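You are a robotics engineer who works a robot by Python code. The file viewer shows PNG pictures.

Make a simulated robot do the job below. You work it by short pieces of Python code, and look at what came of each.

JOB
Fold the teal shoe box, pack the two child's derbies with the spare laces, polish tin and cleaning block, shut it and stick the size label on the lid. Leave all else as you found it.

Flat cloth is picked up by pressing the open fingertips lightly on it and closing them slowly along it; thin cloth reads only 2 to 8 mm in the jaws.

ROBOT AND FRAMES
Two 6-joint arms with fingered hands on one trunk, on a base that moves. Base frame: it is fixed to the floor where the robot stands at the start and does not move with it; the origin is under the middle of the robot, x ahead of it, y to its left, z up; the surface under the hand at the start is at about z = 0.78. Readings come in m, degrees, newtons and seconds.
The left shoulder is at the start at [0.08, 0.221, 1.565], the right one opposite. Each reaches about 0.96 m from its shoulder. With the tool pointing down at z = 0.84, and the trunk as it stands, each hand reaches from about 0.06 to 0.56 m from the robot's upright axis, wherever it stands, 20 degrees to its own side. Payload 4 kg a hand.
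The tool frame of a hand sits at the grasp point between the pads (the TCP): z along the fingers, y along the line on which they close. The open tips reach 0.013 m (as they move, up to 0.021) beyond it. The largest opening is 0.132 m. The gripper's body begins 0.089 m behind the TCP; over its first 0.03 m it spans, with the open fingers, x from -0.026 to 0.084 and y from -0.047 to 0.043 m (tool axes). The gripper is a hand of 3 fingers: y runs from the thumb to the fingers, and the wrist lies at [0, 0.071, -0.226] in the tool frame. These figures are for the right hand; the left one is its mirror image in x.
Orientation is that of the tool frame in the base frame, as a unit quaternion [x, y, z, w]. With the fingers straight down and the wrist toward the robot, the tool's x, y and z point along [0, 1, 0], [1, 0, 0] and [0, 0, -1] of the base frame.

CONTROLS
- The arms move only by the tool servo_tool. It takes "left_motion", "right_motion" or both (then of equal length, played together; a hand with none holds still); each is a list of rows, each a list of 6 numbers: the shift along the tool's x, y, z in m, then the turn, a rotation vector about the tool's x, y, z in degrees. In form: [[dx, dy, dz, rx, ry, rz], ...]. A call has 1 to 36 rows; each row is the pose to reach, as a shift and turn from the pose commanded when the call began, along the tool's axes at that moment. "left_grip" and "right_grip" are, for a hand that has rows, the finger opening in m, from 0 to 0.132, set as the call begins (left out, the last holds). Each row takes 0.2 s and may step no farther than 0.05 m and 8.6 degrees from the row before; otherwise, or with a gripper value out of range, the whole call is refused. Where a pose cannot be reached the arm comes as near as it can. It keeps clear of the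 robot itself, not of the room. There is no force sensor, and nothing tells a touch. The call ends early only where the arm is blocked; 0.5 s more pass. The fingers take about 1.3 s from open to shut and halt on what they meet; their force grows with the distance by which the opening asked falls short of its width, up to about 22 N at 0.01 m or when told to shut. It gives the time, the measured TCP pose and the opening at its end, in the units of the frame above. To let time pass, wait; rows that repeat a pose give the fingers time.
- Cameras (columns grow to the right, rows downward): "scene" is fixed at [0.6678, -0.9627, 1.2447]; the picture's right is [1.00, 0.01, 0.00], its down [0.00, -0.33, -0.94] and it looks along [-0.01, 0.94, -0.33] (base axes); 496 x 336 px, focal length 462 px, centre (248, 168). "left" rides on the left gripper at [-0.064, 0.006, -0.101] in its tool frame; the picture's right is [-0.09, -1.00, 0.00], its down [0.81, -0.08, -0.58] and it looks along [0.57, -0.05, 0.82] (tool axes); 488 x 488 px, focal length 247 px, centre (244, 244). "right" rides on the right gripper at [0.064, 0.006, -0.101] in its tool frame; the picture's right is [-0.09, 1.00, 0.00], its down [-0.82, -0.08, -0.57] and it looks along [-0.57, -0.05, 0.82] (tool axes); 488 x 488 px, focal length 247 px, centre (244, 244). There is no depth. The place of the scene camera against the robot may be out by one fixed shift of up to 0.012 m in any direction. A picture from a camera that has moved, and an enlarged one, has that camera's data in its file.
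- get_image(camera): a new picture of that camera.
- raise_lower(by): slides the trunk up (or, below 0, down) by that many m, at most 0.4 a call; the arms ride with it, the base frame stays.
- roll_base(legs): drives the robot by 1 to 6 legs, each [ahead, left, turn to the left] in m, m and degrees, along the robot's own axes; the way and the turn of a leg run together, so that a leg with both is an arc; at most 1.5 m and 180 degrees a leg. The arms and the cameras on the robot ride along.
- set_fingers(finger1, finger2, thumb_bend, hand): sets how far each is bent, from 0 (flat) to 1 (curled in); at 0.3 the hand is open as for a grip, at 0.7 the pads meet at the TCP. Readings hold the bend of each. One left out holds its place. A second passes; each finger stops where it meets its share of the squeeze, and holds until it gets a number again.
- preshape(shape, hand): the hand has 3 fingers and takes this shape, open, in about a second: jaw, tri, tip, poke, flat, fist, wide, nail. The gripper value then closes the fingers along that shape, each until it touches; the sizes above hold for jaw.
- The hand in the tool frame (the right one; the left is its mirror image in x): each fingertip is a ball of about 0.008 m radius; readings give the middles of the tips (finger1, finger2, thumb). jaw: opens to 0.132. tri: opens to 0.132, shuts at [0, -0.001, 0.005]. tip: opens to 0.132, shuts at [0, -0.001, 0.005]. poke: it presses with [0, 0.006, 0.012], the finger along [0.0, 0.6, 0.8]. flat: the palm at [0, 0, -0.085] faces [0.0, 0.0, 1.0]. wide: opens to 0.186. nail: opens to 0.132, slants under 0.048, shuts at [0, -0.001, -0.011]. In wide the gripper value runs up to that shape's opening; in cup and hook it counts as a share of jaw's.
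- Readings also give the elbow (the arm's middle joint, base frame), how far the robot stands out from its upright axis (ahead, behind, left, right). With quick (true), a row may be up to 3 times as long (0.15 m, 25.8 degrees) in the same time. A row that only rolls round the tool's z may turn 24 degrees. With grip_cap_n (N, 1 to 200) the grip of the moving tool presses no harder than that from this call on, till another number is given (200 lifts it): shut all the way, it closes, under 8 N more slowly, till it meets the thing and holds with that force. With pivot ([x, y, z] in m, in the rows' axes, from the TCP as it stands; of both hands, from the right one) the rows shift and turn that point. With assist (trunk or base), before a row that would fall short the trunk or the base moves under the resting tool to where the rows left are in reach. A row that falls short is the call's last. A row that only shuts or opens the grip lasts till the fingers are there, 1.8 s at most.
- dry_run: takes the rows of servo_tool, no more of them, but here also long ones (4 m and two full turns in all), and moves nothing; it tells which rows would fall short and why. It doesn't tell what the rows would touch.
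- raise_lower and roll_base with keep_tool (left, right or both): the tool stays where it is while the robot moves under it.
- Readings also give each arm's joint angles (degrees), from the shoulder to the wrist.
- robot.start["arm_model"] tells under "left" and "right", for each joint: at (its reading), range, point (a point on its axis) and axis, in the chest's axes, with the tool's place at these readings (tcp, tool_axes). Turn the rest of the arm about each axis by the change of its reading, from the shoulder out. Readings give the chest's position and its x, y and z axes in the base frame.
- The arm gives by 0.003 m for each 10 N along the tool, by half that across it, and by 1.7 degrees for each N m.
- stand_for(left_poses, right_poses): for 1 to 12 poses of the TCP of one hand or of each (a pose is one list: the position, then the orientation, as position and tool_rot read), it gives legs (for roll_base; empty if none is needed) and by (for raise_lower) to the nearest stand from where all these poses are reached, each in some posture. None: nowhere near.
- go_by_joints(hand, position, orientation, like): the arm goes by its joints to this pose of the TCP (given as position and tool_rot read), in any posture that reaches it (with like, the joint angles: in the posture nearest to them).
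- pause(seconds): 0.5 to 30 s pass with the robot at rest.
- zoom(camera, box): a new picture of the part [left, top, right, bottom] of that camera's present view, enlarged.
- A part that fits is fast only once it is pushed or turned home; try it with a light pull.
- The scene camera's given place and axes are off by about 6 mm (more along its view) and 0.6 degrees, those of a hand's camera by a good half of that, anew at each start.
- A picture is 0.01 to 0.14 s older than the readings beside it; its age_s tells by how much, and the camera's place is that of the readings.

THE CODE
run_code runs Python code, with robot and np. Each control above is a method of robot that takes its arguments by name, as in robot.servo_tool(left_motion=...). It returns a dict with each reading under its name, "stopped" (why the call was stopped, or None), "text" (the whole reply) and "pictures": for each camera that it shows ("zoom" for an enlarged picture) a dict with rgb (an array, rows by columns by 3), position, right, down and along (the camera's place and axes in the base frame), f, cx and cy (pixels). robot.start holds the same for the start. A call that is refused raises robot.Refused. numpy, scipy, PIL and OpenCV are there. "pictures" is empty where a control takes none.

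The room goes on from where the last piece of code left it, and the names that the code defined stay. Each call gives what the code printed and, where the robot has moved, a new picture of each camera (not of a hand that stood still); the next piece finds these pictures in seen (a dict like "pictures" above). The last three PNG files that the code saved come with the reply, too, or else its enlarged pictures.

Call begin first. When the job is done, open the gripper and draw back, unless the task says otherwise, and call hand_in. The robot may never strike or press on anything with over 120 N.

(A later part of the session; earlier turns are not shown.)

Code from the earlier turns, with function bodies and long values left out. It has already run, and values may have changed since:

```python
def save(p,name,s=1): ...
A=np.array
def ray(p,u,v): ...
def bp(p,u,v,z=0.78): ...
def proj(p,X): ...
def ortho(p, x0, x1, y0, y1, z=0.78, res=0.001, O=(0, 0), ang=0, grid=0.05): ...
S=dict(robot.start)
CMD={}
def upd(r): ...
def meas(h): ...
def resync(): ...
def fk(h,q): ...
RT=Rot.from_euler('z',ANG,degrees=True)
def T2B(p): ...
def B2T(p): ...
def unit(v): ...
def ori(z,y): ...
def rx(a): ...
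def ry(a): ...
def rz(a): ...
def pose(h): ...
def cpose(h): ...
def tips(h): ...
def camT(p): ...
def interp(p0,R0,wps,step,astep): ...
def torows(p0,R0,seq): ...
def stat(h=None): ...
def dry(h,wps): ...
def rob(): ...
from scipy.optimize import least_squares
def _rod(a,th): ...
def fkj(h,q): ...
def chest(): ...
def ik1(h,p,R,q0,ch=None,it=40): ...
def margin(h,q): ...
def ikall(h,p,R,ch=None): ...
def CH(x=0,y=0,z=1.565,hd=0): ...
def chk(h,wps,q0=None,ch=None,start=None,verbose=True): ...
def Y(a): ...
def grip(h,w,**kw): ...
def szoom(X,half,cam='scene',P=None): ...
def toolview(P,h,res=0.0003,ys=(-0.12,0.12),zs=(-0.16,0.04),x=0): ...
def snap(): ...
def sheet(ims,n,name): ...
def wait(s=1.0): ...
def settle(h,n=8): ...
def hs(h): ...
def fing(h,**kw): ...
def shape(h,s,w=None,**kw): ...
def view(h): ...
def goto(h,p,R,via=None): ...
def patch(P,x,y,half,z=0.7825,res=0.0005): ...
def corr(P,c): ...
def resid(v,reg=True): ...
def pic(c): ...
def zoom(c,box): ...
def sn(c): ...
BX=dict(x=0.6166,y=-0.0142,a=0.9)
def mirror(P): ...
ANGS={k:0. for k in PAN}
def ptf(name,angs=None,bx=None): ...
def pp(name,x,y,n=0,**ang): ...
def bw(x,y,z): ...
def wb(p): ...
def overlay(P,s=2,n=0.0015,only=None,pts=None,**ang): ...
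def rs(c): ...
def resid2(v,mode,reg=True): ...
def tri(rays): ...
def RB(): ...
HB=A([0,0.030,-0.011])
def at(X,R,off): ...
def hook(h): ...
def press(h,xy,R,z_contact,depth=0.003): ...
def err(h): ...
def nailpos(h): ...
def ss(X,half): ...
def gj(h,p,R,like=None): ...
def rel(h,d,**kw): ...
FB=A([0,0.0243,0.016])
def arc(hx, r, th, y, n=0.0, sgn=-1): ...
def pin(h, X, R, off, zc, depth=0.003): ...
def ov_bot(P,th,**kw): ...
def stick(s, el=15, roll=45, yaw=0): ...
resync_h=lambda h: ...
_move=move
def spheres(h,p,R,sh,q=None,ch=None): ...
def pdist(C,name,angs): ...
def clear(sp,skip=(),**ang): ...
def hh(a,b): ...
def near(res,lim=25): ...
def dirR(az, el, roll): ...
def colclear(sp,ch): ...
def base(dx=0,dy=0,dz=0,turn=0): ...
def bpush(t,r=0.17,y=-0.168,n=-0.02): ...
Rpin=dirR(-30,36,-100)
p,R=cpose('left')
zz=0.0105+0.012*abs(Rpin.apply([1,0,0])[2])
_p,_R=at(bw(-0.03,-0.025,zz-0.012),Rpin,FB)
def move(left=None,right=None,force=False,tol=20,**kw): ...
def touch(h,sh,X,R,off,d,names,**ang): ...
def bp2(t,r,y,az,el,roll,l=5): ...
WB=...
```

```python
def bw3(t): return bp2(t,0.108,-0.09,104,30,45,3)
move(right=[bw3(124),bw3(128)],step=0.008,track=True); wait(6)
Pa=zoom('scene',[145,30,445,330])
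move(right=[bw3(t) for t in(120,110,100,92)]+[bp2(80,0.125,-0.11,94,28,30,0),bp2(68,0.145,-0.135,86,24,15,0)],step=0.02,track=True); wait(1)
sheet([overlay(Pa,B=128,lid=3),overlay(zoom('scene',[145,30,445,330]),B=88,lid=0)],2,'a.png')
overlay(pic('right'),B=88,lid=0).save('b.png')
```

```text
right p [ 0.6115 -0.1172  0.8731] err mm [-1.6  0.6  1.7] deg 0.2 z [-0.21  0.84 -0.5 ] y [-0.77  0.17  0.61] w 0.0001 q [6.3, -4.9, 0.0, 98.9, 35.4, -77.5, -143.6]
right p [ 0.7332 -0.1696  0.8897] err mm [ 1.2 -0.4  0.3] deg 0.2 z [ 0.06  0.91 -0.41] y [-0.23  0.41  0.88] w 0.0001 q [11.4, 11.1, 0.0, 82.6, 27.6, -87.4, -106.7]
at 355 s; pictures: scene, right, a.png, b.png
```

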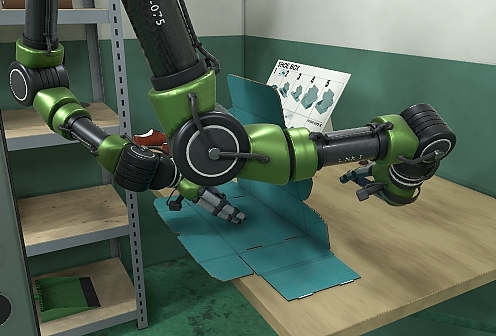

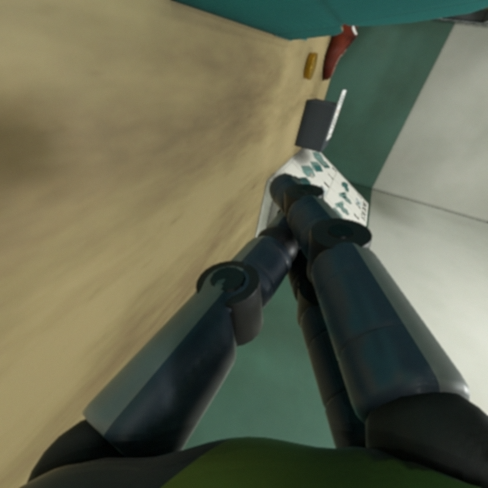

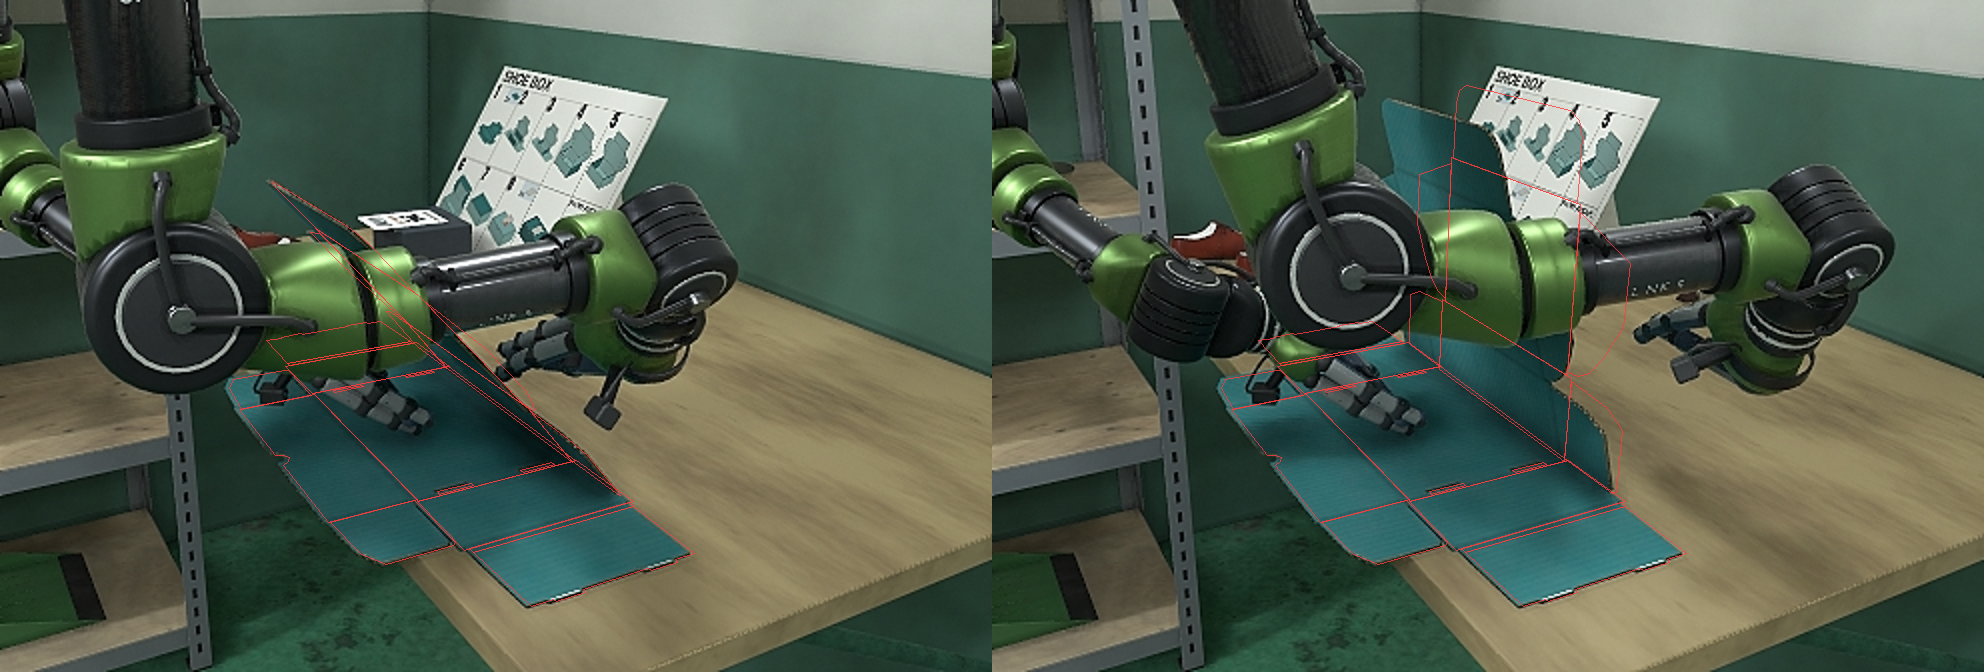

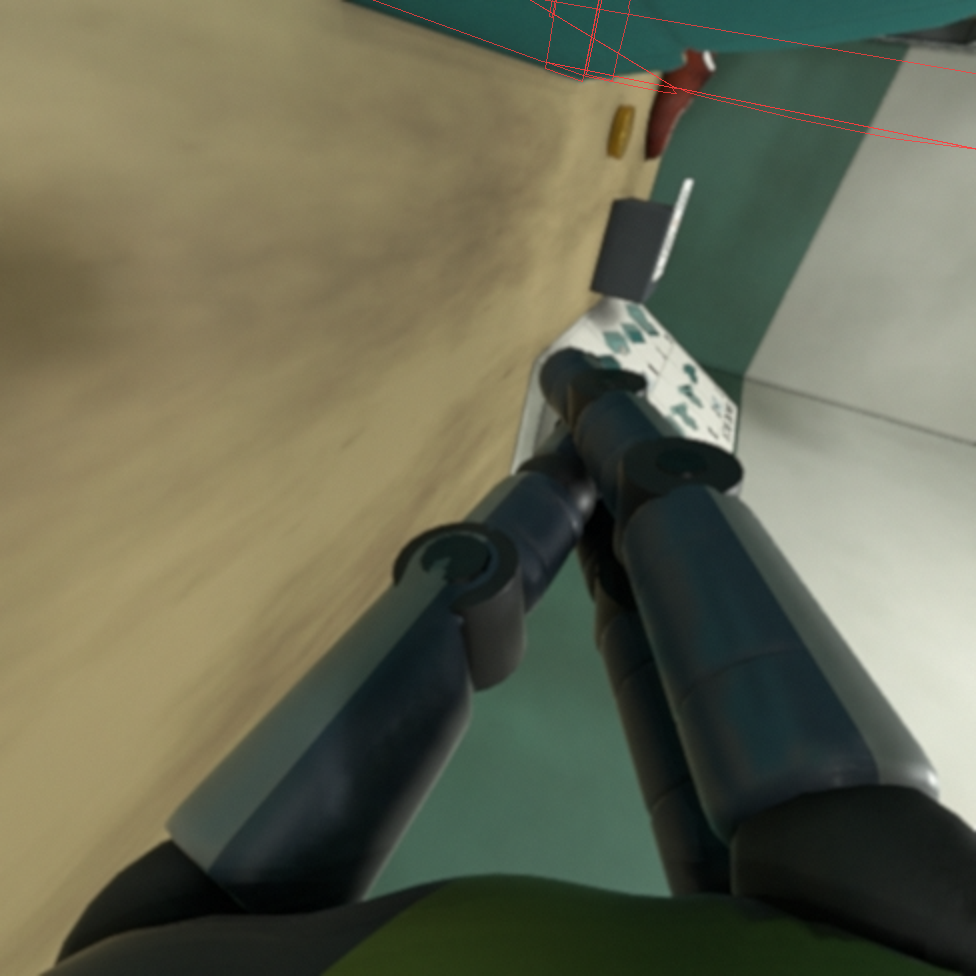

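```python
def fit(obs,keys,show=True):
    # obs: (picture, scale, (u,v), panel, (x,y))
    def f(v):
        an=dict(ANGS); bx=dict(BX)
        for k,x in zip(keys,v):
            if k in('x','y'): bx[k]=x/1000
            elif k=='a': bx[k]=x
            else: an[k]=x
        r=[]
        for P,s,uv,n,xy in obs:
            R,t=ptf(n,an,bx); X=R@A([xy[0],xy[1],0])+t
            r+=list((proj(P,X)-A(uv)/s)*((X-P['position'])@P['along'])/P['f']*1000)
        return A(r)
    v0=[BX[k]*1000 if k in('x','y') else BX[k] if k=='a' else ANGS[k] for k in keys]
    s=least_squares(f,v0)
    for k,x in zip(keys,s.x):
        if k in('x','y'): BX[k]=x/1000
        elif k=='a': BX[k]=x
        else: ANGS[k]=x
    print({k:round(float(x),1) for k,x in zip(keys,s.x)},'res mm',np.round(s.fun,1))
ANGS.update(B=102,lid=1)
Rf=dirR(70,25,0)
def fpush(t,r=0.13,y=-0.085,l=0):
    X=pp('lid',0.0815+r,y,0,B=t,lid=l); n=ptf('lid',{**ANGS,'B':t,'lid':l})[0][:,2]
    return touch('right','flat',X,Rf,FB,-n,['lid','fR','B','eBR'],B=t,lid=l,fR=0)
w=[at(bw(0.13,-0.26,0.13),dirR(80,24,5),FB),at(bw(0.0,-0.25,0.13),Rf,FB),at(bw(0.0,-0.1,0.13),Rf,FB)]
chk('right',w+[fpush(102),fpush(70)])
print([near(clear(spheres('right',*x,'flat')),25) for x in w+[fpush(102)]], hh(spheres('right',*w[-1],'flat'),spheres('left',*pose('left'),'flat')))
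move(right=w)
Pz=zoom('scene',[145,50,385,300]); overlay(Pz).save('a.png'); Pr=pic('right'); overlay(Pr).save('b.png')
```

```text
right ok margin 10 [  4.  -5.   0. 103.  24. -91. -73.]
[{}, {}, {}, {'finger': (1, 'lid'), 'tip': (-1, 'lid'), 'thumb': (13, 'lid'), 'palm': (22, 'fR')}] (100, 'tip', 'finger')
right p [ 0.5549 -0.1326  0.8953] err mm [0.8 1.2 0.6] deg 0.1 z [ 0.31  0.85 -0.42] y [0.14 0.4  0.91] w 0.0001 q [9.8, -21.5, 0.0, 117.1, 24.5, -90.9, -78.7]
at 359 s; pictures: scene, right, left, a.png, b.png
```

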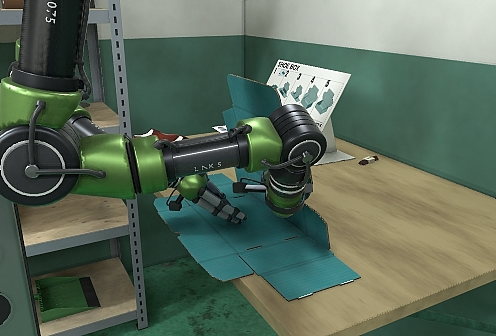

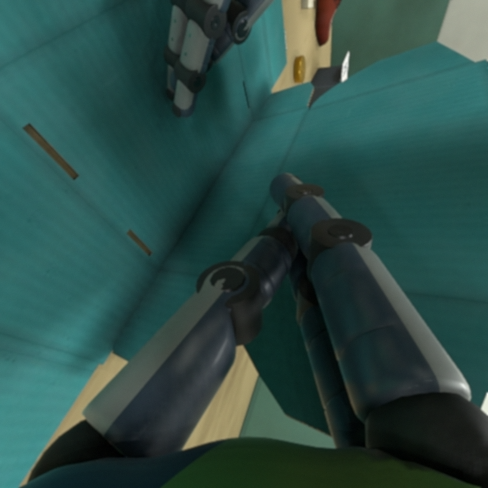

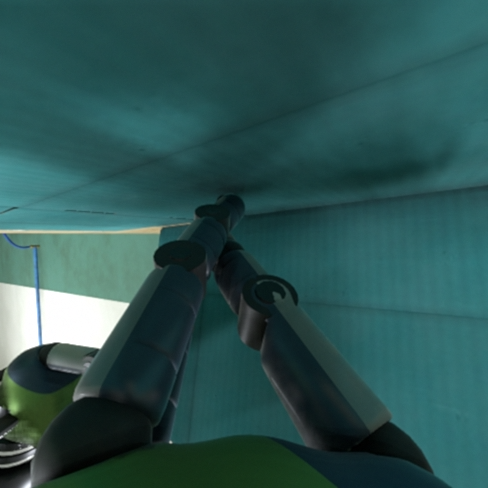

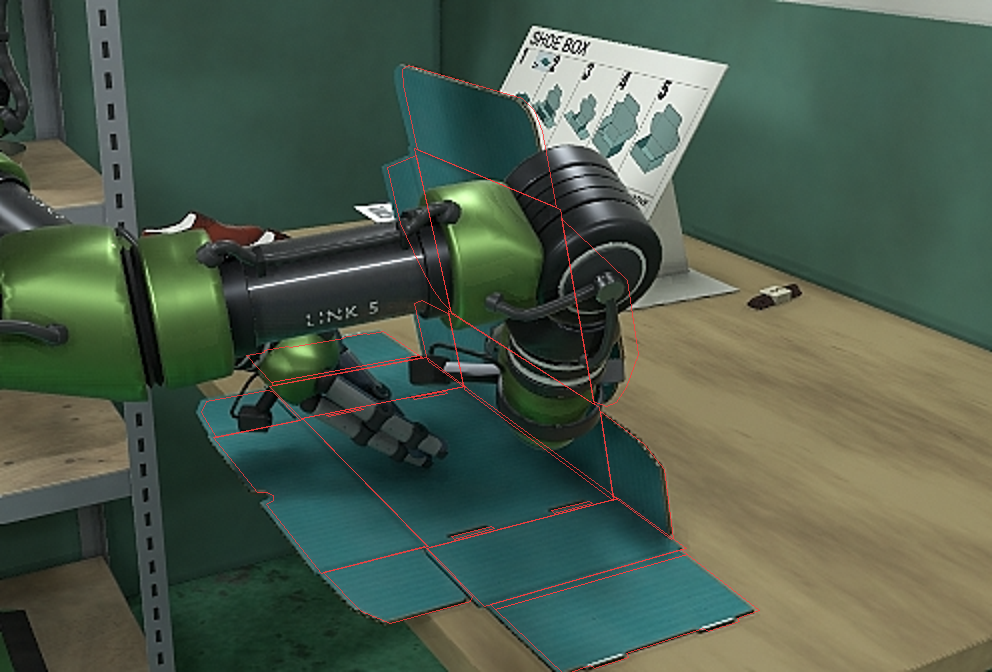

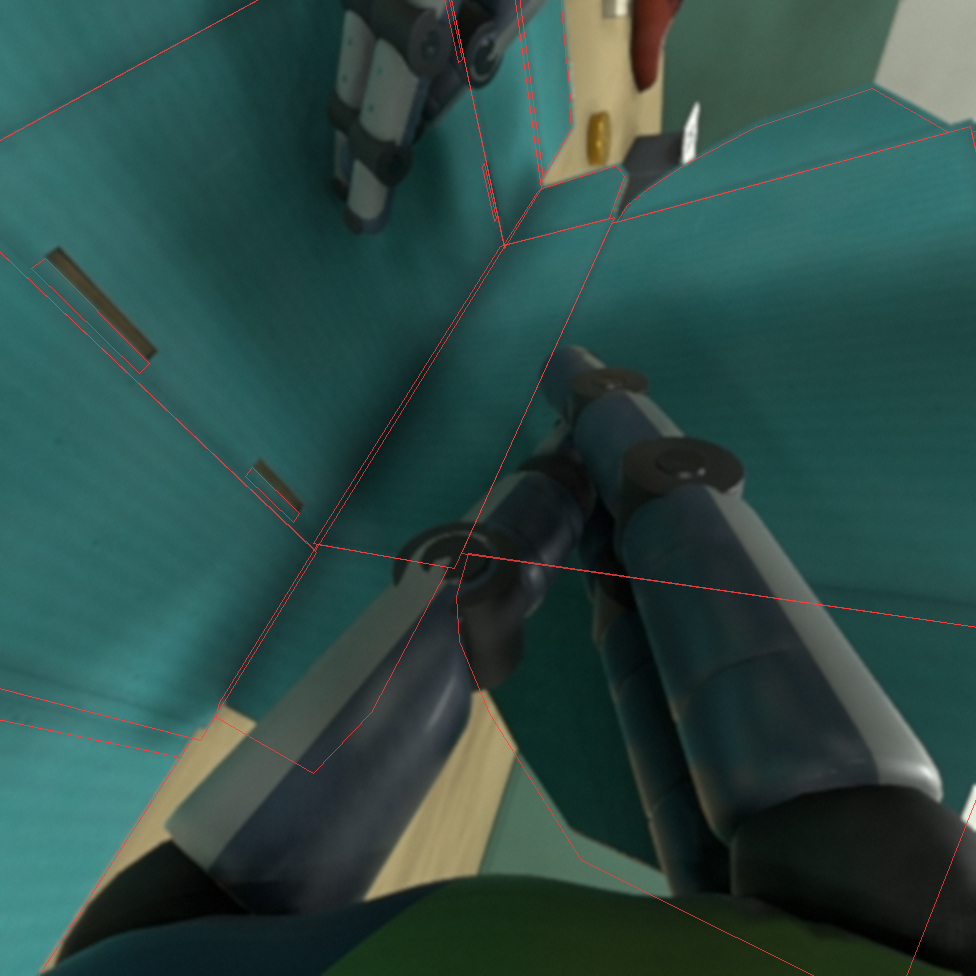

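```python
BX.update(y=-0.0075)
def back_to(t,hold=3):
    ts=list(np.arange(ANGS['B'],t,-5))+[t]
    move(right=[fpush(x,l=-2) for x in ts],step=0.01,quiet=True); wait(hold)
    Pa=pic('right')
    move(right=[fpush(x) for x in np.arange(t,112,8)]+[at(bw(0.0,-0.1,0.13),Rf,FB)],step=0.02,quiet=True); wait(2)
    return Pa,pic('right'),zoom('scene',[145,50,385,300])
Pa,Pr,Pz=back_to(78)
sheet([overlay(Pr,B=90,lid=0),overlay(Pz,B=90,lid=0)],2,'a.png')
```

```text
at 369 s; pictures: scene, left, a.png
```

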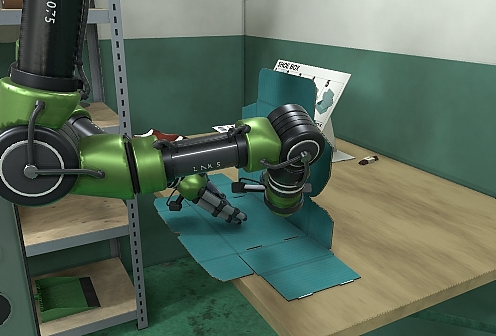

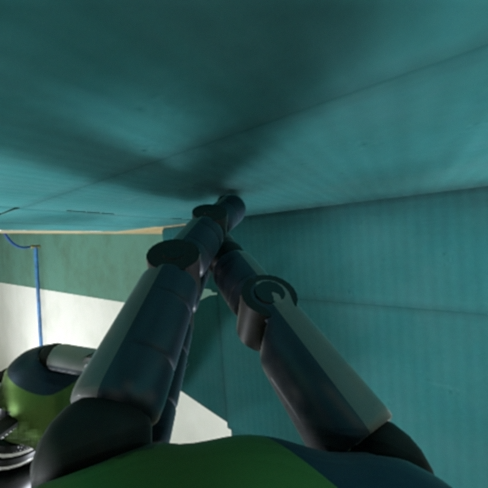

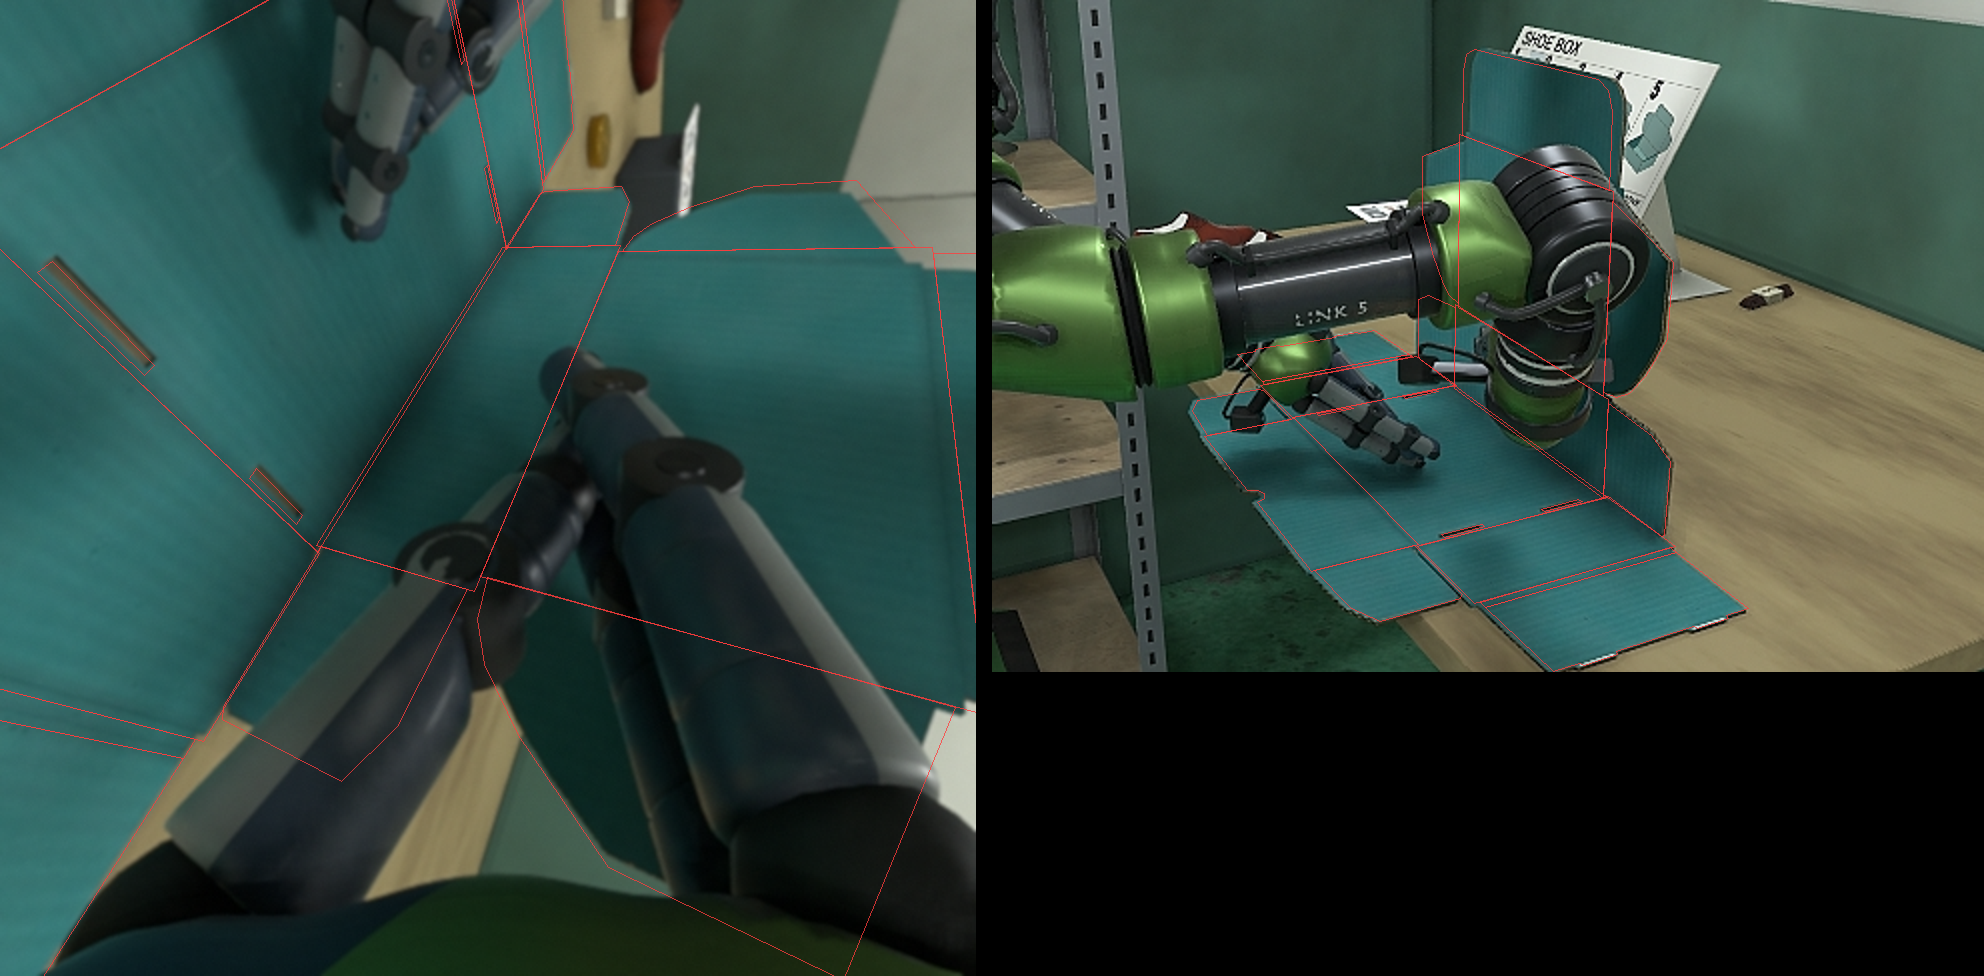

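```python
ANGS.update(B=89,lid=-1)
move(right=[at(bw(-0.01,-0.3,0.16),dirR(60,30,0),FB)])
p,R=cpose('left')
move(left=[(p+A([0.002,0,0.016]),R)],track=True,step=0.004,quiet=True)
move(left=[(p+A([0.002,0,0.10]),R)])
base(-0.08,0.03,0.07)
shape('left','jaw',0.06); shape('left','flat')
Rpin=RB()*Y(172)
wp=at(bw(-0.018,0.035,0.012),Rpin,FB)
for q in ikall('left',*wp): print(np.round(q),near(clear(spheres('left',*wp,'flat',q),F=118),20))
yh=-0.07
def hk(t): return RB()*ry(-np.interp(t,[0,40,120],[16,18,45]))*Y(175)
def fp(t):
    R_=hk(t); X=pp('F',-0.0815-0.068,yh,0,F=t); n=ptf('F',{**ANGS,'F':t})[0][:,2]
    return touch('right','hook',X,R_,HB,n,['F'],F=t)
WF=[at(bw(-0.19,yh,0.1),hk(0),HB),at(bw(-0.19,yh,-0.014),hk(0),HB),at(bw(-0.15,yh,-0.014),hk(0),HB)]+[fp(t) for t in range(10,121,10)]
for q in ikall('right',*WF[0]): print(np.round(q),end=' '); ok,qe=chk('right',WF[1:],q0=q,start=WF[0])
for t in(30,60,90,120): print(t,near(clear(spheres('right',*fp(t),'hook'),F=t),15),hh(spheres('right',*fp(t),'hook'),spheres('left',*wp,'flat')))
stat()
```

```text
right p [ 0.539  -0.3262  0.925 ] err mm [-1.7  3.9 -2. ] deg 0.3 z [ 0.43  0.75 -0.5 ] y [0.25 0.43 0.87] w 0.0001 q [46.1, -13.3, 0.0, 118.3, 20.4, -109.8, -100.0]
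left p [ 0.5382 -0.0112  0.9014] err mm [-1.7 -1.7  0.5] deg 0.2 z [ 0.7  -0.41 -0.59] y [-0.58 -0.8  -0.14] w 0.0 q [-63.7, -30.7, 0.0, 117.8, -69.0, -76.2, -33.5]
None
None
robot T [ 0.0978 -0.0053] 0.0 chest z 1.4889
left [[-0.0124, 0.038, 0.0051], [0.0122, 0.0377, 0.0045], [0.0002, -0.0392, 0.0037]] [0.52, 0.52, 0.52] 0.0599
left [[-0.0118, 0.0248, 0.0158], [0.0121, 0.0248, 0.0157], [-0.0001, 0.0233, 0.0014]] [0.56, 0.56, 0.08] 0.0
[ -29.   -0.    0.   83.  -19.  -46. -150.] {'finger': (6, 'F'), 'tip': (1, 'bot'), 'thumb': (15, 'bot')}
[-29.  -0.   0.  83. 161.  46.  30.] {'finger': (6, 'F'), 'tip': (1, 'bot'), 'thumb': (15, 'bot')}
[ -57.  -30.    0.  115.  -54.  -63. -101.] right ok margin 37 [ -45.  -20.    0.   89. -101.  -49.  -64.]
[-57. -30.   0. 115. 126.  63.  79.] right ok margin 37 [-45. -20.   0.  89.  79.  49. 116.]
30 {'finger': (9, 'F'), 'tip': (0, 'F')} (76, 'cuff', 'wrist')
60 {'tip': (0, 'F')} (60, 'cuff', 'wrist')
90 {'tip': (0, 'F')} (51, 'cuff', 'wrist')
120 {'finger': (14, 'F'), 'tip': (-1, 'F')} (51, 'cuff', 'wrist')
left p [0.4585 0.0195 0.9706] err mm [-0.4  0.2  0.2] deg 0.0 z [ 0.7  -0.41 -0.59] y [-0.58 -0.8  -0.14] w 0.0 q [-63.8, -30.7, 0.0, 118.0, -69.1, -76.4, -33.5]
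right p [ 0.4603 -0.2956  0.9946] err mm [-0.1  0.2  0.3] deg 0.0 z [ 0.43  0.75 -0.5 ] y [0.25 0.43 0.87] w 0.0001 q [46.0, -13.2, 0.0, 118.5, 20.3, -110.0, -99.8]
at 383 s; pictures: scene, right, left
```

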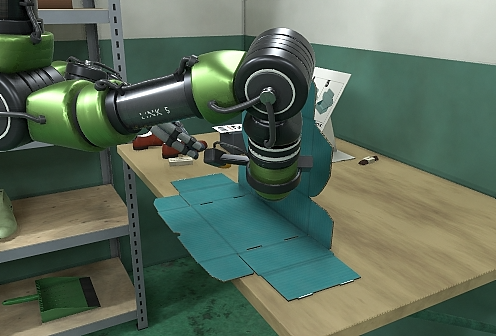

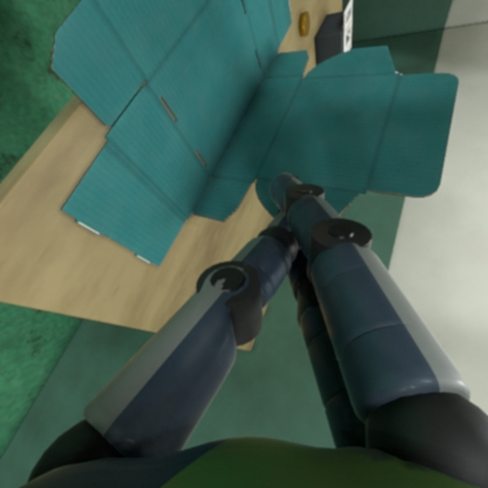

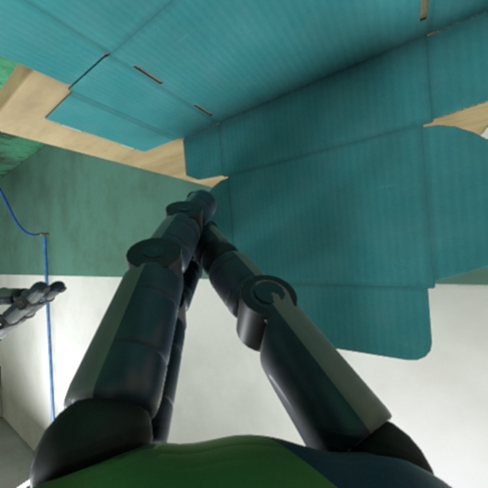

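```python
move(left=[at(bw(-0.05,0.035,0.16),RB()*ry(-20)*Y(-130),FB),at(bw(-0.03,0.035,0.12),Rpin,FB),at(bw(-0.018,0.035,0.05),Rpin,FB)])
shape('right','jaw',0.08); hook('right')
move(right=[([0.45,-0.25,0.97],ry(-20)*Y(120)),([0.42,-0.14,0.92],ry(-16)*Y(160)),WF[0]])
pin('left',bw(-0.018,0.035,0),Rpin,FB,0.791,0.005); hs('left')
move(right=WF[1]); move(right=WF[2],step=0.015)
overlay(zoom('scene',[145,90,385,310])).save('a.png')
```

```text
left p [0.5659 0.0231 0.8459] err mm [-2.  -1.  -0.1] deg 0.3 z [-0.  0. -1.] y [-0.99  0.13  0.  ] w 0.0 q [-30.1, -2.0, 0.0, 91.5, -17.8, -53.2, -151.6]
right [[0.012, 0.0483, 0.0053], [-0.0112, 0.0473, 0.0049], [0.0002, -0.0489, 0.0037]] [0.46, 0.46, 0.46] 0.0803
right [[0.0124, 0.0307, -0.0099], [-0.0118, 0.0304, -0.0108], [-0.0004, -0.0323, -0.0127]] [0.6, 0.6, 0.48] 0.0446
right [[0.0124, 0.0307, -0.0099], [-0.0118, 0.0304, -0.0108], [-0.0001, -0.1043, -0.0145]] [0.6, 0.6, 0.17] 0.1192
right p [ 0.4552 -0.2729  0.9835] err mm [  51.  -192.   105.8] deg 91.7 z [ 0.3   0.47 -0.83] y [-0.09  0.88  0.46] w 0.1192 q [24.4, -23.4, 0.0, 132.1, -4.0, -88.3, -109.6]
right p [ 0.4552 -0.2729  0.9835] err mm [  51.  -192.   105.8] deg 91.7 z [ 0.3   0.47 -0.83] y [-0.09  0.88  0.46] w 0.1192 q [24.4, -23.4, 0.0, 132.1, -4.0, -88.3, -109.6]
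Traceback (most recent call last):
  File "code67", line 4, in <module>
    move(right=[([0.45,-0.25,0.97],ry(-20)*Y(120)),([0.42,-0.14,0.92],ry(-16)*Y(160)),WF[0]])
    ~~~~^^^^^^^^^^^^^^^^^^^^^^^^^^^^^^^^^^^^^^^^^^^^^^^^^^^^^^^^^^^^^^^^^^^^^^^^^^^^^^^^^^^^^
  File "code61", line 12, in move
    stat(h); raise RuntimeError('fell short')
             ^^^^^^^^^^^^^^^^^^^^^^^^^^^^^^^^
RuntimeError: fell short
at 402 s; pictures: scene, right, left
```

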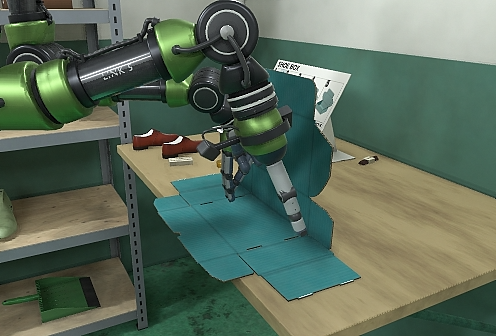

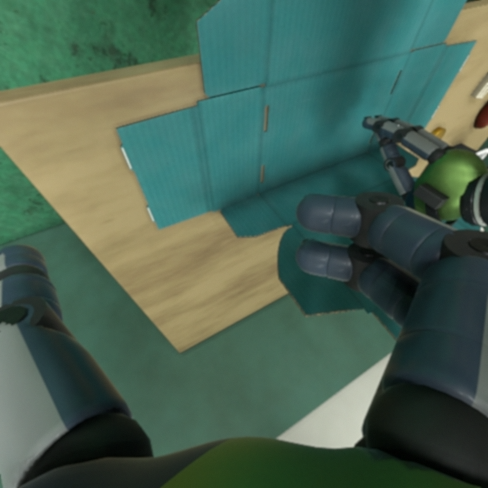

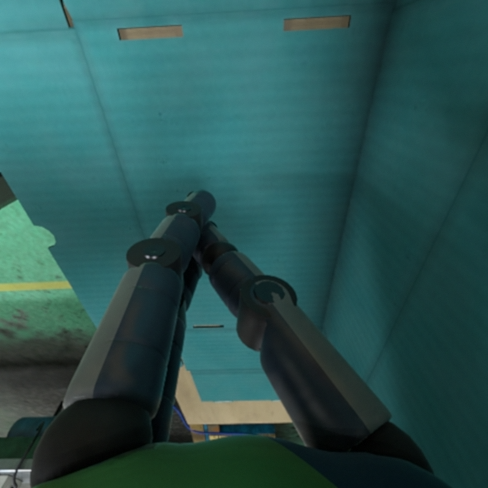

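```python
print(S['text'][:600]); resync_h('right')
dry('right',[([0.5,-0.22,0.93],ry(-10)*Y(120)),([0.47,-0.14,0.9],ry(-16)*Y(160)),WF[0],WF[1],WF[2]])
```

```text
t: 401.7
left_position: [0.6349, 0.0073, 0.8459]
left_tool_rot: [0.82, -0.572, -0.001, 0.001]
left_width: 0.0
left_shape: flat
left_bend: [0.56, 0.56, 0.08]
left_fingertips: [[-0.0118, 0.0248, 0.0158], [0.0121, 0.0248, 0.0157], [-0.0001, 0.0233, 0.0014]]
left_joint angles: [-30.1, -2.0, 0.0, 91.5, -17.8, -53.1, -151.6]
left_elbow: [0.2311, -0.0009, 1.1125]
right_position: [0.6749, -0.3063, 0.9835]
right_tool_rot: [-0.238, 0.927, 0.274, 0.094]
right_width: 0.1192
right_shape: fingers
right_bend: [0.6, 0.6, 0.17]
right_fingertips: [[0.0124, 0.0307, -0.0099], [-0.0118, 0.0304, -0.0108], [-0.0001,
right hand would fall short: row 1, 2, 3, 4, 5 (row 1: the arm would meet the robot's body; short by 0.085 m and 41.0 degrees; another posture of the arm reaches the last pose; with assist the robot looks for a place from which the rows are in reach)
right fingertips at the last pose, as now bent (base frame): [[0.553, -0.166, 0.764], [0.543, -0.144, 0.766], [0.666, -0.105, 0.806]]
at 402 s; pictures: scene
```

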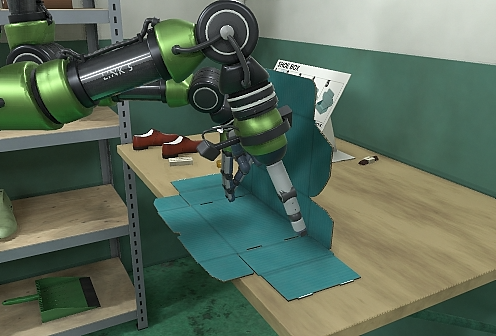

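```python
def elbow_bad(h,q):
    e=fkj(h,q)[2][2]; return e[0]<0.03 and abs(e[1])<0.168
def chk(h,wps,q0=None,ch=None,start=None,verbose=True):
    wps=[wps] if isinstance(wps,tuple) else wps
    q=A(S[h+'_joint angles'],float) if q0 is None else A(q0,float)
    p0,R0=start if start else pose(h)
    mm=999; bad0=elbow_bad(h,q)
    for k,w in enumerate(wps):
        for p,R in interp(p0,R0,[w],0.03,6):
            qn,ok=ik1(h,p,R,q,ch); eb=elbow_bad(h,qn)
            if not eb: bad0=False
            if not ok or np.abs(qn-q).max()>45 or (eb and not bad0):
                if verbose: print(h,'FAIL wp',k,'at',p,'q',np.round(qn),'jump %.0f'%np.abs(qn-q).max(),'elbow' if eb else '')
                return False,q
            q=qn; mm=min(mm,margin(h,q))
        p0,R0=p,R
    if verbose: print(h,'ok margin %.0f'%mm,np.round(q))
    return True,q
p,R=pose('right')
w=[(A([0.5,-0.19,0.97]),R),([0.5,-0.16,0.95],ry(-10)*Y(120)),([0.47,-0.12,0.9],ry(-16)*Y(160)),WF[0]]
print([hh(spheres('right',A(a),b,'hook'),spheres('left',*pose('left'),'flat')) for a,b in w])
dry('right',w)
```

```text
[(124, 'finger', 'wrist'), (56, 'wrist', 'wrist'), (70, 'cuff', 'wrist'), (83, 'cuff', 'wrist')]
right hand would fall short: row 1, 2, 3, 4 (row 1: the arm would meet the robot's body; short by 0.088 m and 0.0 degrees; another posture of the arm reaches the last pose; with assist the robot looks for a place from which the rows are in reach)
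right fingertips at the last pose, as now bent (base frame): [[0.517, -0.184, 0.878], [0.508, -0.162, 0.88], [0.63, -0.124, 0.92]]
at 402 s; pictures: scene
```

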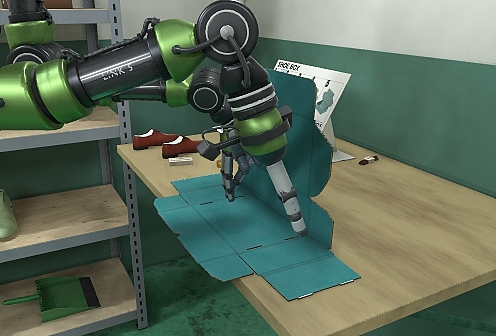

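```python
print(fkj('right',A(S['right_joint angles']))[2][2], S['trunk travel left (down, up)'])
for d in([0.05,0,0],[0.05,0.02,0],[0.0,0.0,-0.04],[0.06,0.05,-0.02]):
    ok,q=chk('right',(p+A(d),R),verbose=False); print(d,np.round(q),fkj('right',q)[2][2]); dry('right',(p+A(d),R))
```

```text
[-0.0267 -0.1749 -0.3593] [-0.743, 0.097]
[0.05, 0, 0] [  19.  -15.    0.  126.   -6.  -91. -105.] [ 0.0186 -0.2015 -0.3718]
every row is in reach
right fingertips at the last pose, as now bent (base frame): [[0.694, -0.272, 1.002], [0.715, -0.263, 1.01], [0.771, -0.369, 0.948]]
[0.05, 0.02, 0] [  15.  -16.    0.  127.   -7.  -91. -101.] [ 0.0112 -0.2041 -0.3707]
every row is in reach
right fingertips at the last pose, as now bent (base frame): [[0.685, -0.254, 1.002], [0.706, -0.246, 1.01], [0.761, -0.351, 0.948]]
[0.0, 0.0, -0.04] [  24.  -24.    0.  126.   -4.  -81. -108.] [-0.0311 -0.1748 -0.358 ]
right hand would fall short: row 1 (row 1: the arm would meet the robot's body; short by 0.037 m and 0.0 degrees; the last pose is in reach with the trunk moved by -0.05 m; with assist the robot looks for a place from which the rows are in reach)
right fingertips at the last pose, as now bent (base frame): [[0.65, -0.295, 0.962], [0.671, -0.287, 0.97], [0.726, -0.392, 0.908]]
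[0.06, 0.05, -0.02] [  9. -16.   0. 123.  -9. -89. -95.] [ 0.0087 -0.2118 -0.3705]
every row is in reach
right fingertips at the last pose, as now bent (base frame): [[0.68, -0.223, 0.982], [0.701, -0.214, 0.99], [0.756, -0.32, 0.928]]
at 402 s; pictures: scene
```

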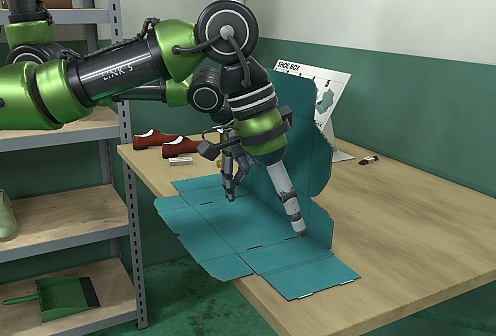

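```python
def elbow_bad(h,q):
    e=fkj(h,q)[2][2]; return np.hypot(max(0,e[0]+0.06),e[1])<0.182
def dryok(h,w,verbose=True):
    w=[w] if isinstance(w,tuple) else w
    p0,R0=pose(h); seq=interp(p0,R0,w,0.12,40)
    if len(seq)>36: seq=[(A(a,float),b) for a,b in w][:36]
    t=robot.dry_run(**{h+'_motion':torows(p0,R0,seq)})['text']
    if 'every row is in reach' in t: return True
    if verbose: print(t.split('\n')[0])
    return False
def move(left=None,right=None,force=False,tol=20,**kw):
    for h,w in(('left',left),('right',right)):
        if w is not None and not force:
            w=[w] if isinstance(w,tuple) else w
            if not chk(h,w,verbose=False)[0]:
                chk(h,w); raise RuntimeError('path not reachable')
            if not dryok(h,w): raise RuntimeError('dry run fails')
    ok=_move(left=left,right=right,**kw)
    for h,w in(('left',left),('right',right)):
        if w is not None and np.linalg.norm(err(h))>tol:
            stat(h); raise RuntimeError('fell short')
    if not ok: raise RuntimeError('stopped')
    return ok
move(right=[(p+A([0.06,0.03,-0.01]),R),(A([0.51,-0.19,0.97]),R),([0.5,-0.16,0.95],ry(-10)*Y(120)),([0.47,-0.12,0.9],ry(-16)*Y(160)),WF[0]])
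pin('left',bw(-0.018,0.035,0),Rpin,FB,0.791,0.005); hs('left')
move(right=WF[1]); move(right=WF[2],step=0.015)
overlay(zoom('scene',[145,90,385,310])).save('a.png')
```

```text
right p [ 0.4042 -0.0846  0.8768] err mm [ 0.  -3.7 -0.9] deg 0.2 z [ 0.28  0.   -0.96] y [-0.96  0.08 -0.28] w 0.1192 q [-57.3, -31.1, 0.0, 115.0, -54.8, -62.5, -100.1]
left pin err [ 2.2 -1.2  5.5] [0.7917 0.7918 0.8061]
left [[-0.0118, 0.0248, 0.0158], [0.0121, 0.0248, 0.0157], [-0.0001, 0.0233, 0.0014]] [0.56, 0.55, 0.07] 0.0
right p [ 0.4063 -0.0827  0.7637] err mm [ 2.1 -1.8  0. ] deg 0.1 z [ 0.28  0.   -0.96] y [-0.96  0.08 -0.28] w 0.1192 q [-56.5, -24.5, 0.0, 91.0, -64.2, -53.0, -83.0]
right p [ 0.4437 -0.0809  0.7633] err mm [-0.4 -0.2 -0.4] deg 0.1 z [ 0.28  0.   -0.96] y [-0.96  0.08 -0.27] w 0.1192 q [-47.8, -21.2, 0.0, 88.9, -63.5, -46.4, -89.1]
at 411 s; pictures: scene, right, left, a.png
```

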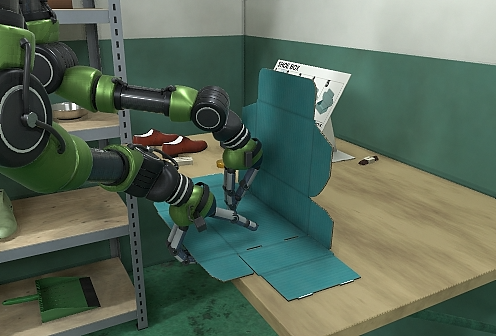

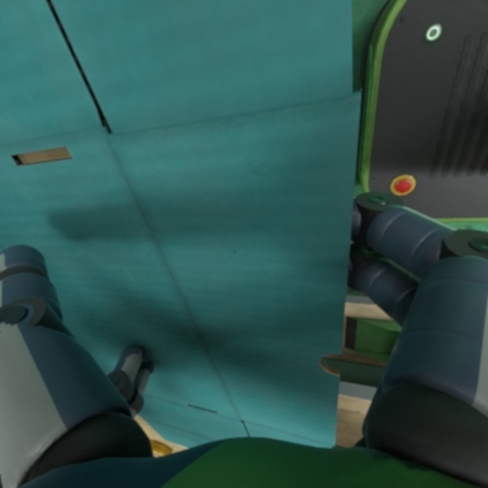

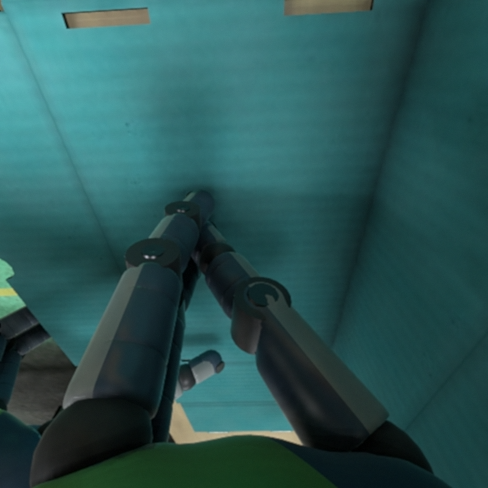

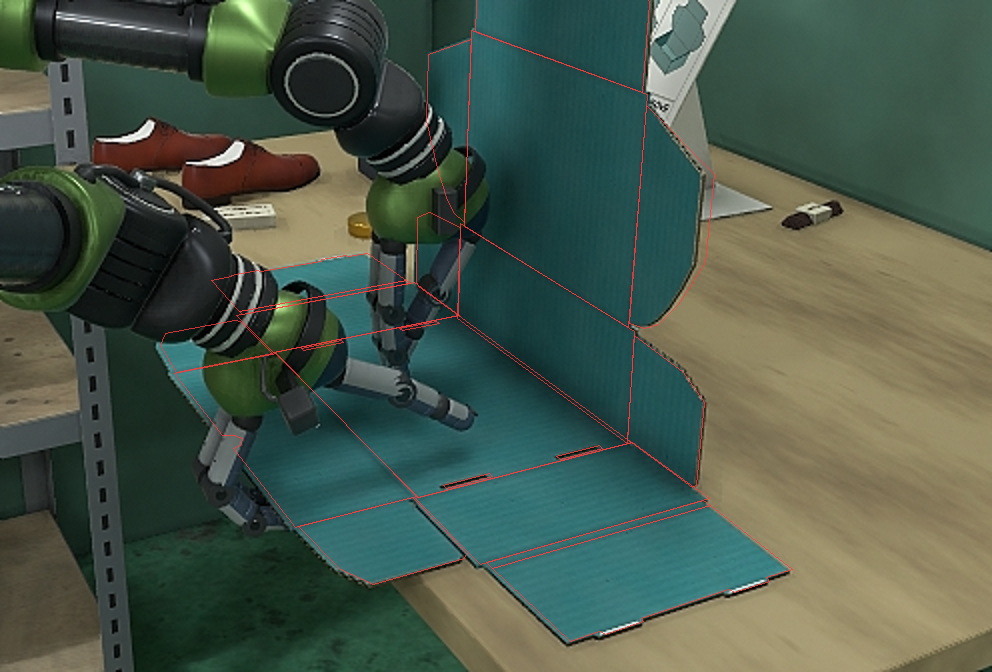

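```python
move(right=[fp(t) for t in range(10,71,10)],step=0.008,astep=4); hs('right'); print(err('left'))
overlay(zoom('scene',[145,90,385,310]),F=70).save('a.png')
```

```text
right p [ 0.4798 -0.0808  0.8478] err mm [ 0.  -0.3  1.4] deg 0.4 z [ 0.47 -0.   -0.88] y [-0.88  0.08 -0.47] w 0.1215 q [-49.0, -24.5, 0.0, 100.5, -73.1, -50.2, -87.5]
right [[0.0124, 0.0312, -0.0103], [-0.0118, 0.0333, -0.0099], [-0.0001, -0.1043, -0.0145]] [0.59, 0.57, 0.17] 0.1215
[ 3.3759 -2.1358  5.8   ]
at 415 s; pictures: scene, right, a.png
```

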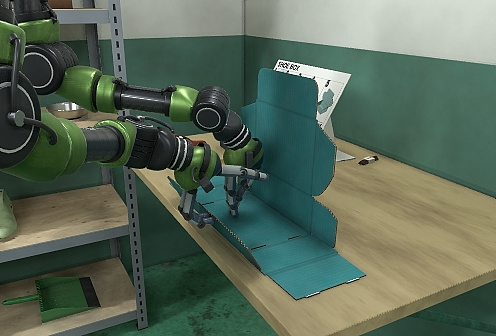

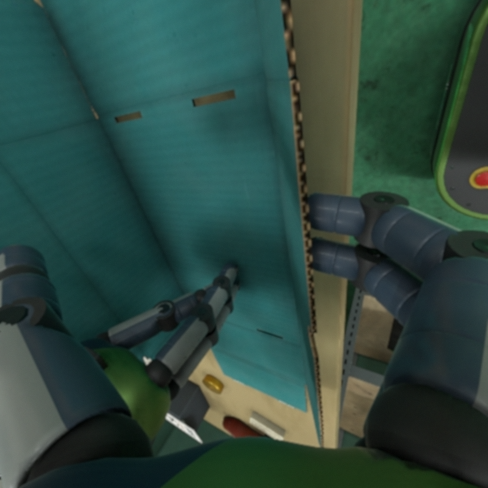

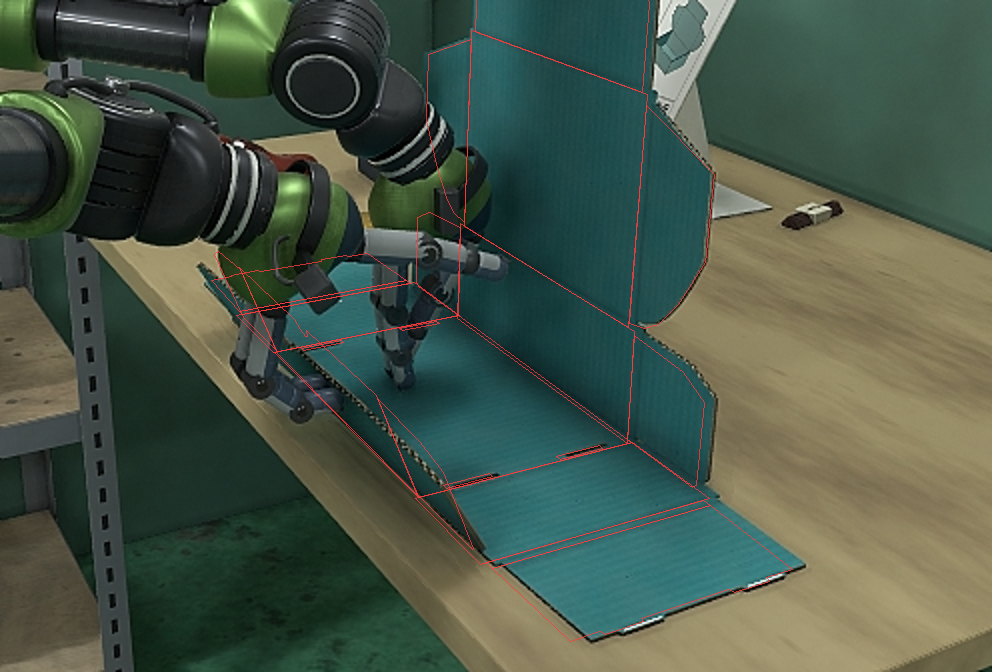

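```python
Pz=zoom('scene',[145,90,385,310]); ANGS.update(F=58)
fit([(Pz,2,(806,567),'IR',(0.076,-0.2995)),(Pz,2,(591,639),'IR',(-0.076,-0.2995)),(Pz,2,(478,479),'bot',(-0.043,-0.1222)),(Pz,2,(586,451),'bot',(0.043,-0.1222)),(Pz,2,(428,54),'fL',(0.292,0.191))],['x','y','a'])
yh=0.025
def hk(t): return RB()*ry(-np.interp(t,[0,40,120],[16,18,45]))*Y(140)
spL=spheres('left',*pose('left'),'flat',S['left_joint angles'])
W2=[fp(t) for t in(35,50,60,70,80,90,100,108,116)]
chk('right',W2)
for t in(35,60,90,116):
    ok,q=chk('right',fp(t),verbose=False); print(t,near(clear(spheres('right',*fp(t),'hook'),F=t),15),hh(spheres('right',*fp(t),'hook',q),spL))
```

```text
{'x': 566.1, 'y': -7.4, 'a': 1.7} res mm [-0.6 -1.3 -0.5  0.2  0.1  1.3  1.1  0.1 -0.1  0. ]
right ok margin 31 [-59.  -7.   0.  81. -80. -80. -48.]
35 {'finger': (4, 'F'), 'tip': (0, 'F')} (-13, 'wrist', 'forearm')
60 {'finger': (13, 'F'), 'tip': (-1, 'F')} (-16, 'wrist', 'forearm')
90 {'tip': (-1, 'F')} (-14, 'wrist', 'forearm')
116 {'finger': (14, 'F'), 'tip': (-1, 'F')} (-2, 'wrist', 'forearm')
at 415 s; pictures: 470_zoom.png
```

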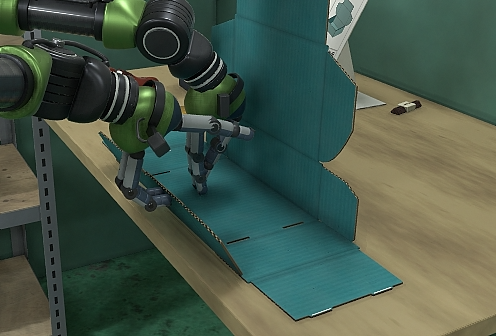

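```python
yh=-0.07
def hk(t): return RB()*ry(-np.interp(t,[0,40,120],[16,18,45]))*Y(175)
move(right=[fp(45),fp(30),fp(18),at(bw(-0.2,yh,0.015),hk(18),HB),at(bw(-0.2,-0.09,0.1),hk(18),HB)],step=0.02)
shape('right','jaw',0.08); shape('right','flat')
overlay(zoom('scene',[145,90,385,310]),F=30).save('a.png')
def fs(t,roll=0,az=30):
    R_=dirR(az,np.interp(t,[20,60,120],[12,15,32]),roll); X=pp('F',-0.0815-0.066,0.03,0,F=t); n=ptf('F',{**ANGS,'F':t})[0][:,2]
    return touch('right','flat',X,R_,FB,n,['F'],F=t)
for roll in(0,180,135):
    W2=[fs(t,roll) for t in(25,35,50,60,70,80,90,100,108,116)]
    print(roll)
    for q in ikall('right',*W2[0]): print('  ',np.round(q),end=' '); chk('right',W2[1:],q0=q,start=W2[0])
    for t in(25,60,116):
        sp=spheres('right',*fs(t,roll),'flat'); print('  ',t,near(clear(sp,F=t),15),hh(sp,spL),colclear(sp,chest()))
```

```text
right p [ 0.4024 -0.1043  0.8773] err mm [ 1.7  0.8 -0.9] deg 0.3 z [ 0.29  0.01 -0.96] y [-0.96  0.06 -0.29] w 0.1197 q [-53.5, -34.2, 0.0, 116.2, -55.2, -57.1, -101.4]
right [[0.0113, 0.0473, 0.0047], [-0.0123, 0.0474, 0.0057], [0.0011, -0.0481, 0.0036]] [0.46, 0.46, 0.46] 0.0799
right [[0.012, 0.0229, 0.0158], [-0.0119, 0.0222, 0.0158], [-0.0002, 0.0207, 0.0018]] [0.57, 0.56, 0.0] 0.0002
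0
   [-68. -24.   0.  77. -46. -30.  73.] right ok margin 39 [-42. -21.   0.  98.  -4. -58.  12.]
   [ -68.  -24.    0.   77.  134.   30. -107.] right FAIL wp 4 at [0.4375 0.0069 0.8268] q [ -53.  -26.    0.   94.  164.   41. -149.] jump 9 
   25 {'finger': (-1, 'F'), 'tip': (-1, 'F'), 'thumb': (6, 'F')} (101, 'tip', 'finger') 0
   60 {'finger': (11, 'F'), 'tip': (-1, 'F'), 'thumb': (14, 'F')} (78, 'tip', 'finger') 22
   116 {'tip': (-1, 'F')} (15, 'tip', 'finger') 115
180
   [ -74.  -11.    0.   43. -143.  -92.  -21.] right ok margin 5 [ -45.  -22.    0.   83. -159.  -40.  -18.]
   [-74. -11.   0.  43.  37.  92. 159.] right ok margin 10 [-45. -22.   0.  83.  21.  40. 162.]
   25 {'finger': (4, 'F'), 'tip': (-1, 'F'), 'thumb': (0, 'F')} (101, 'tip', 'finger') -12
   60 {'finger': (14, 'F'), 'tip': (0, 'F'), 'thumb': (11, 'F')} (78, 'tip', 'finger') 5
   116 {'tip': (-1, 'F')} (15, 'tip', 'finger') 75
135
   [ -83.  -10.    0.   46. -108.  -97.   10.] right ok margin 21 [ -53.  -20.    0.   84. -111.  -53.  -20.]
   [ -83.  -10.    0.   46.   72.   97. -170.] right FAIL wp 0 at [ 0.4208 -0.0025  0.8283] q [ -82.  -13.    0.   53.   71.   94. -172.] jump 7 
   25 {'finger': (7, 'F'), 'tip': (0, 'F'), 'thumb': (4, 'F')} (108, 'tip', 'finger') -36
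   60 {'tip': (0, 'F'), 'thumb': (8, 'F')} (80, 'tip', 'finger') -11
   116 {'tip': (-1, 'F'), 'thumb': (14, 'F')} (20, 'tip', 'finger') 64
at 423 s; pictures: scene, right, a.png
```

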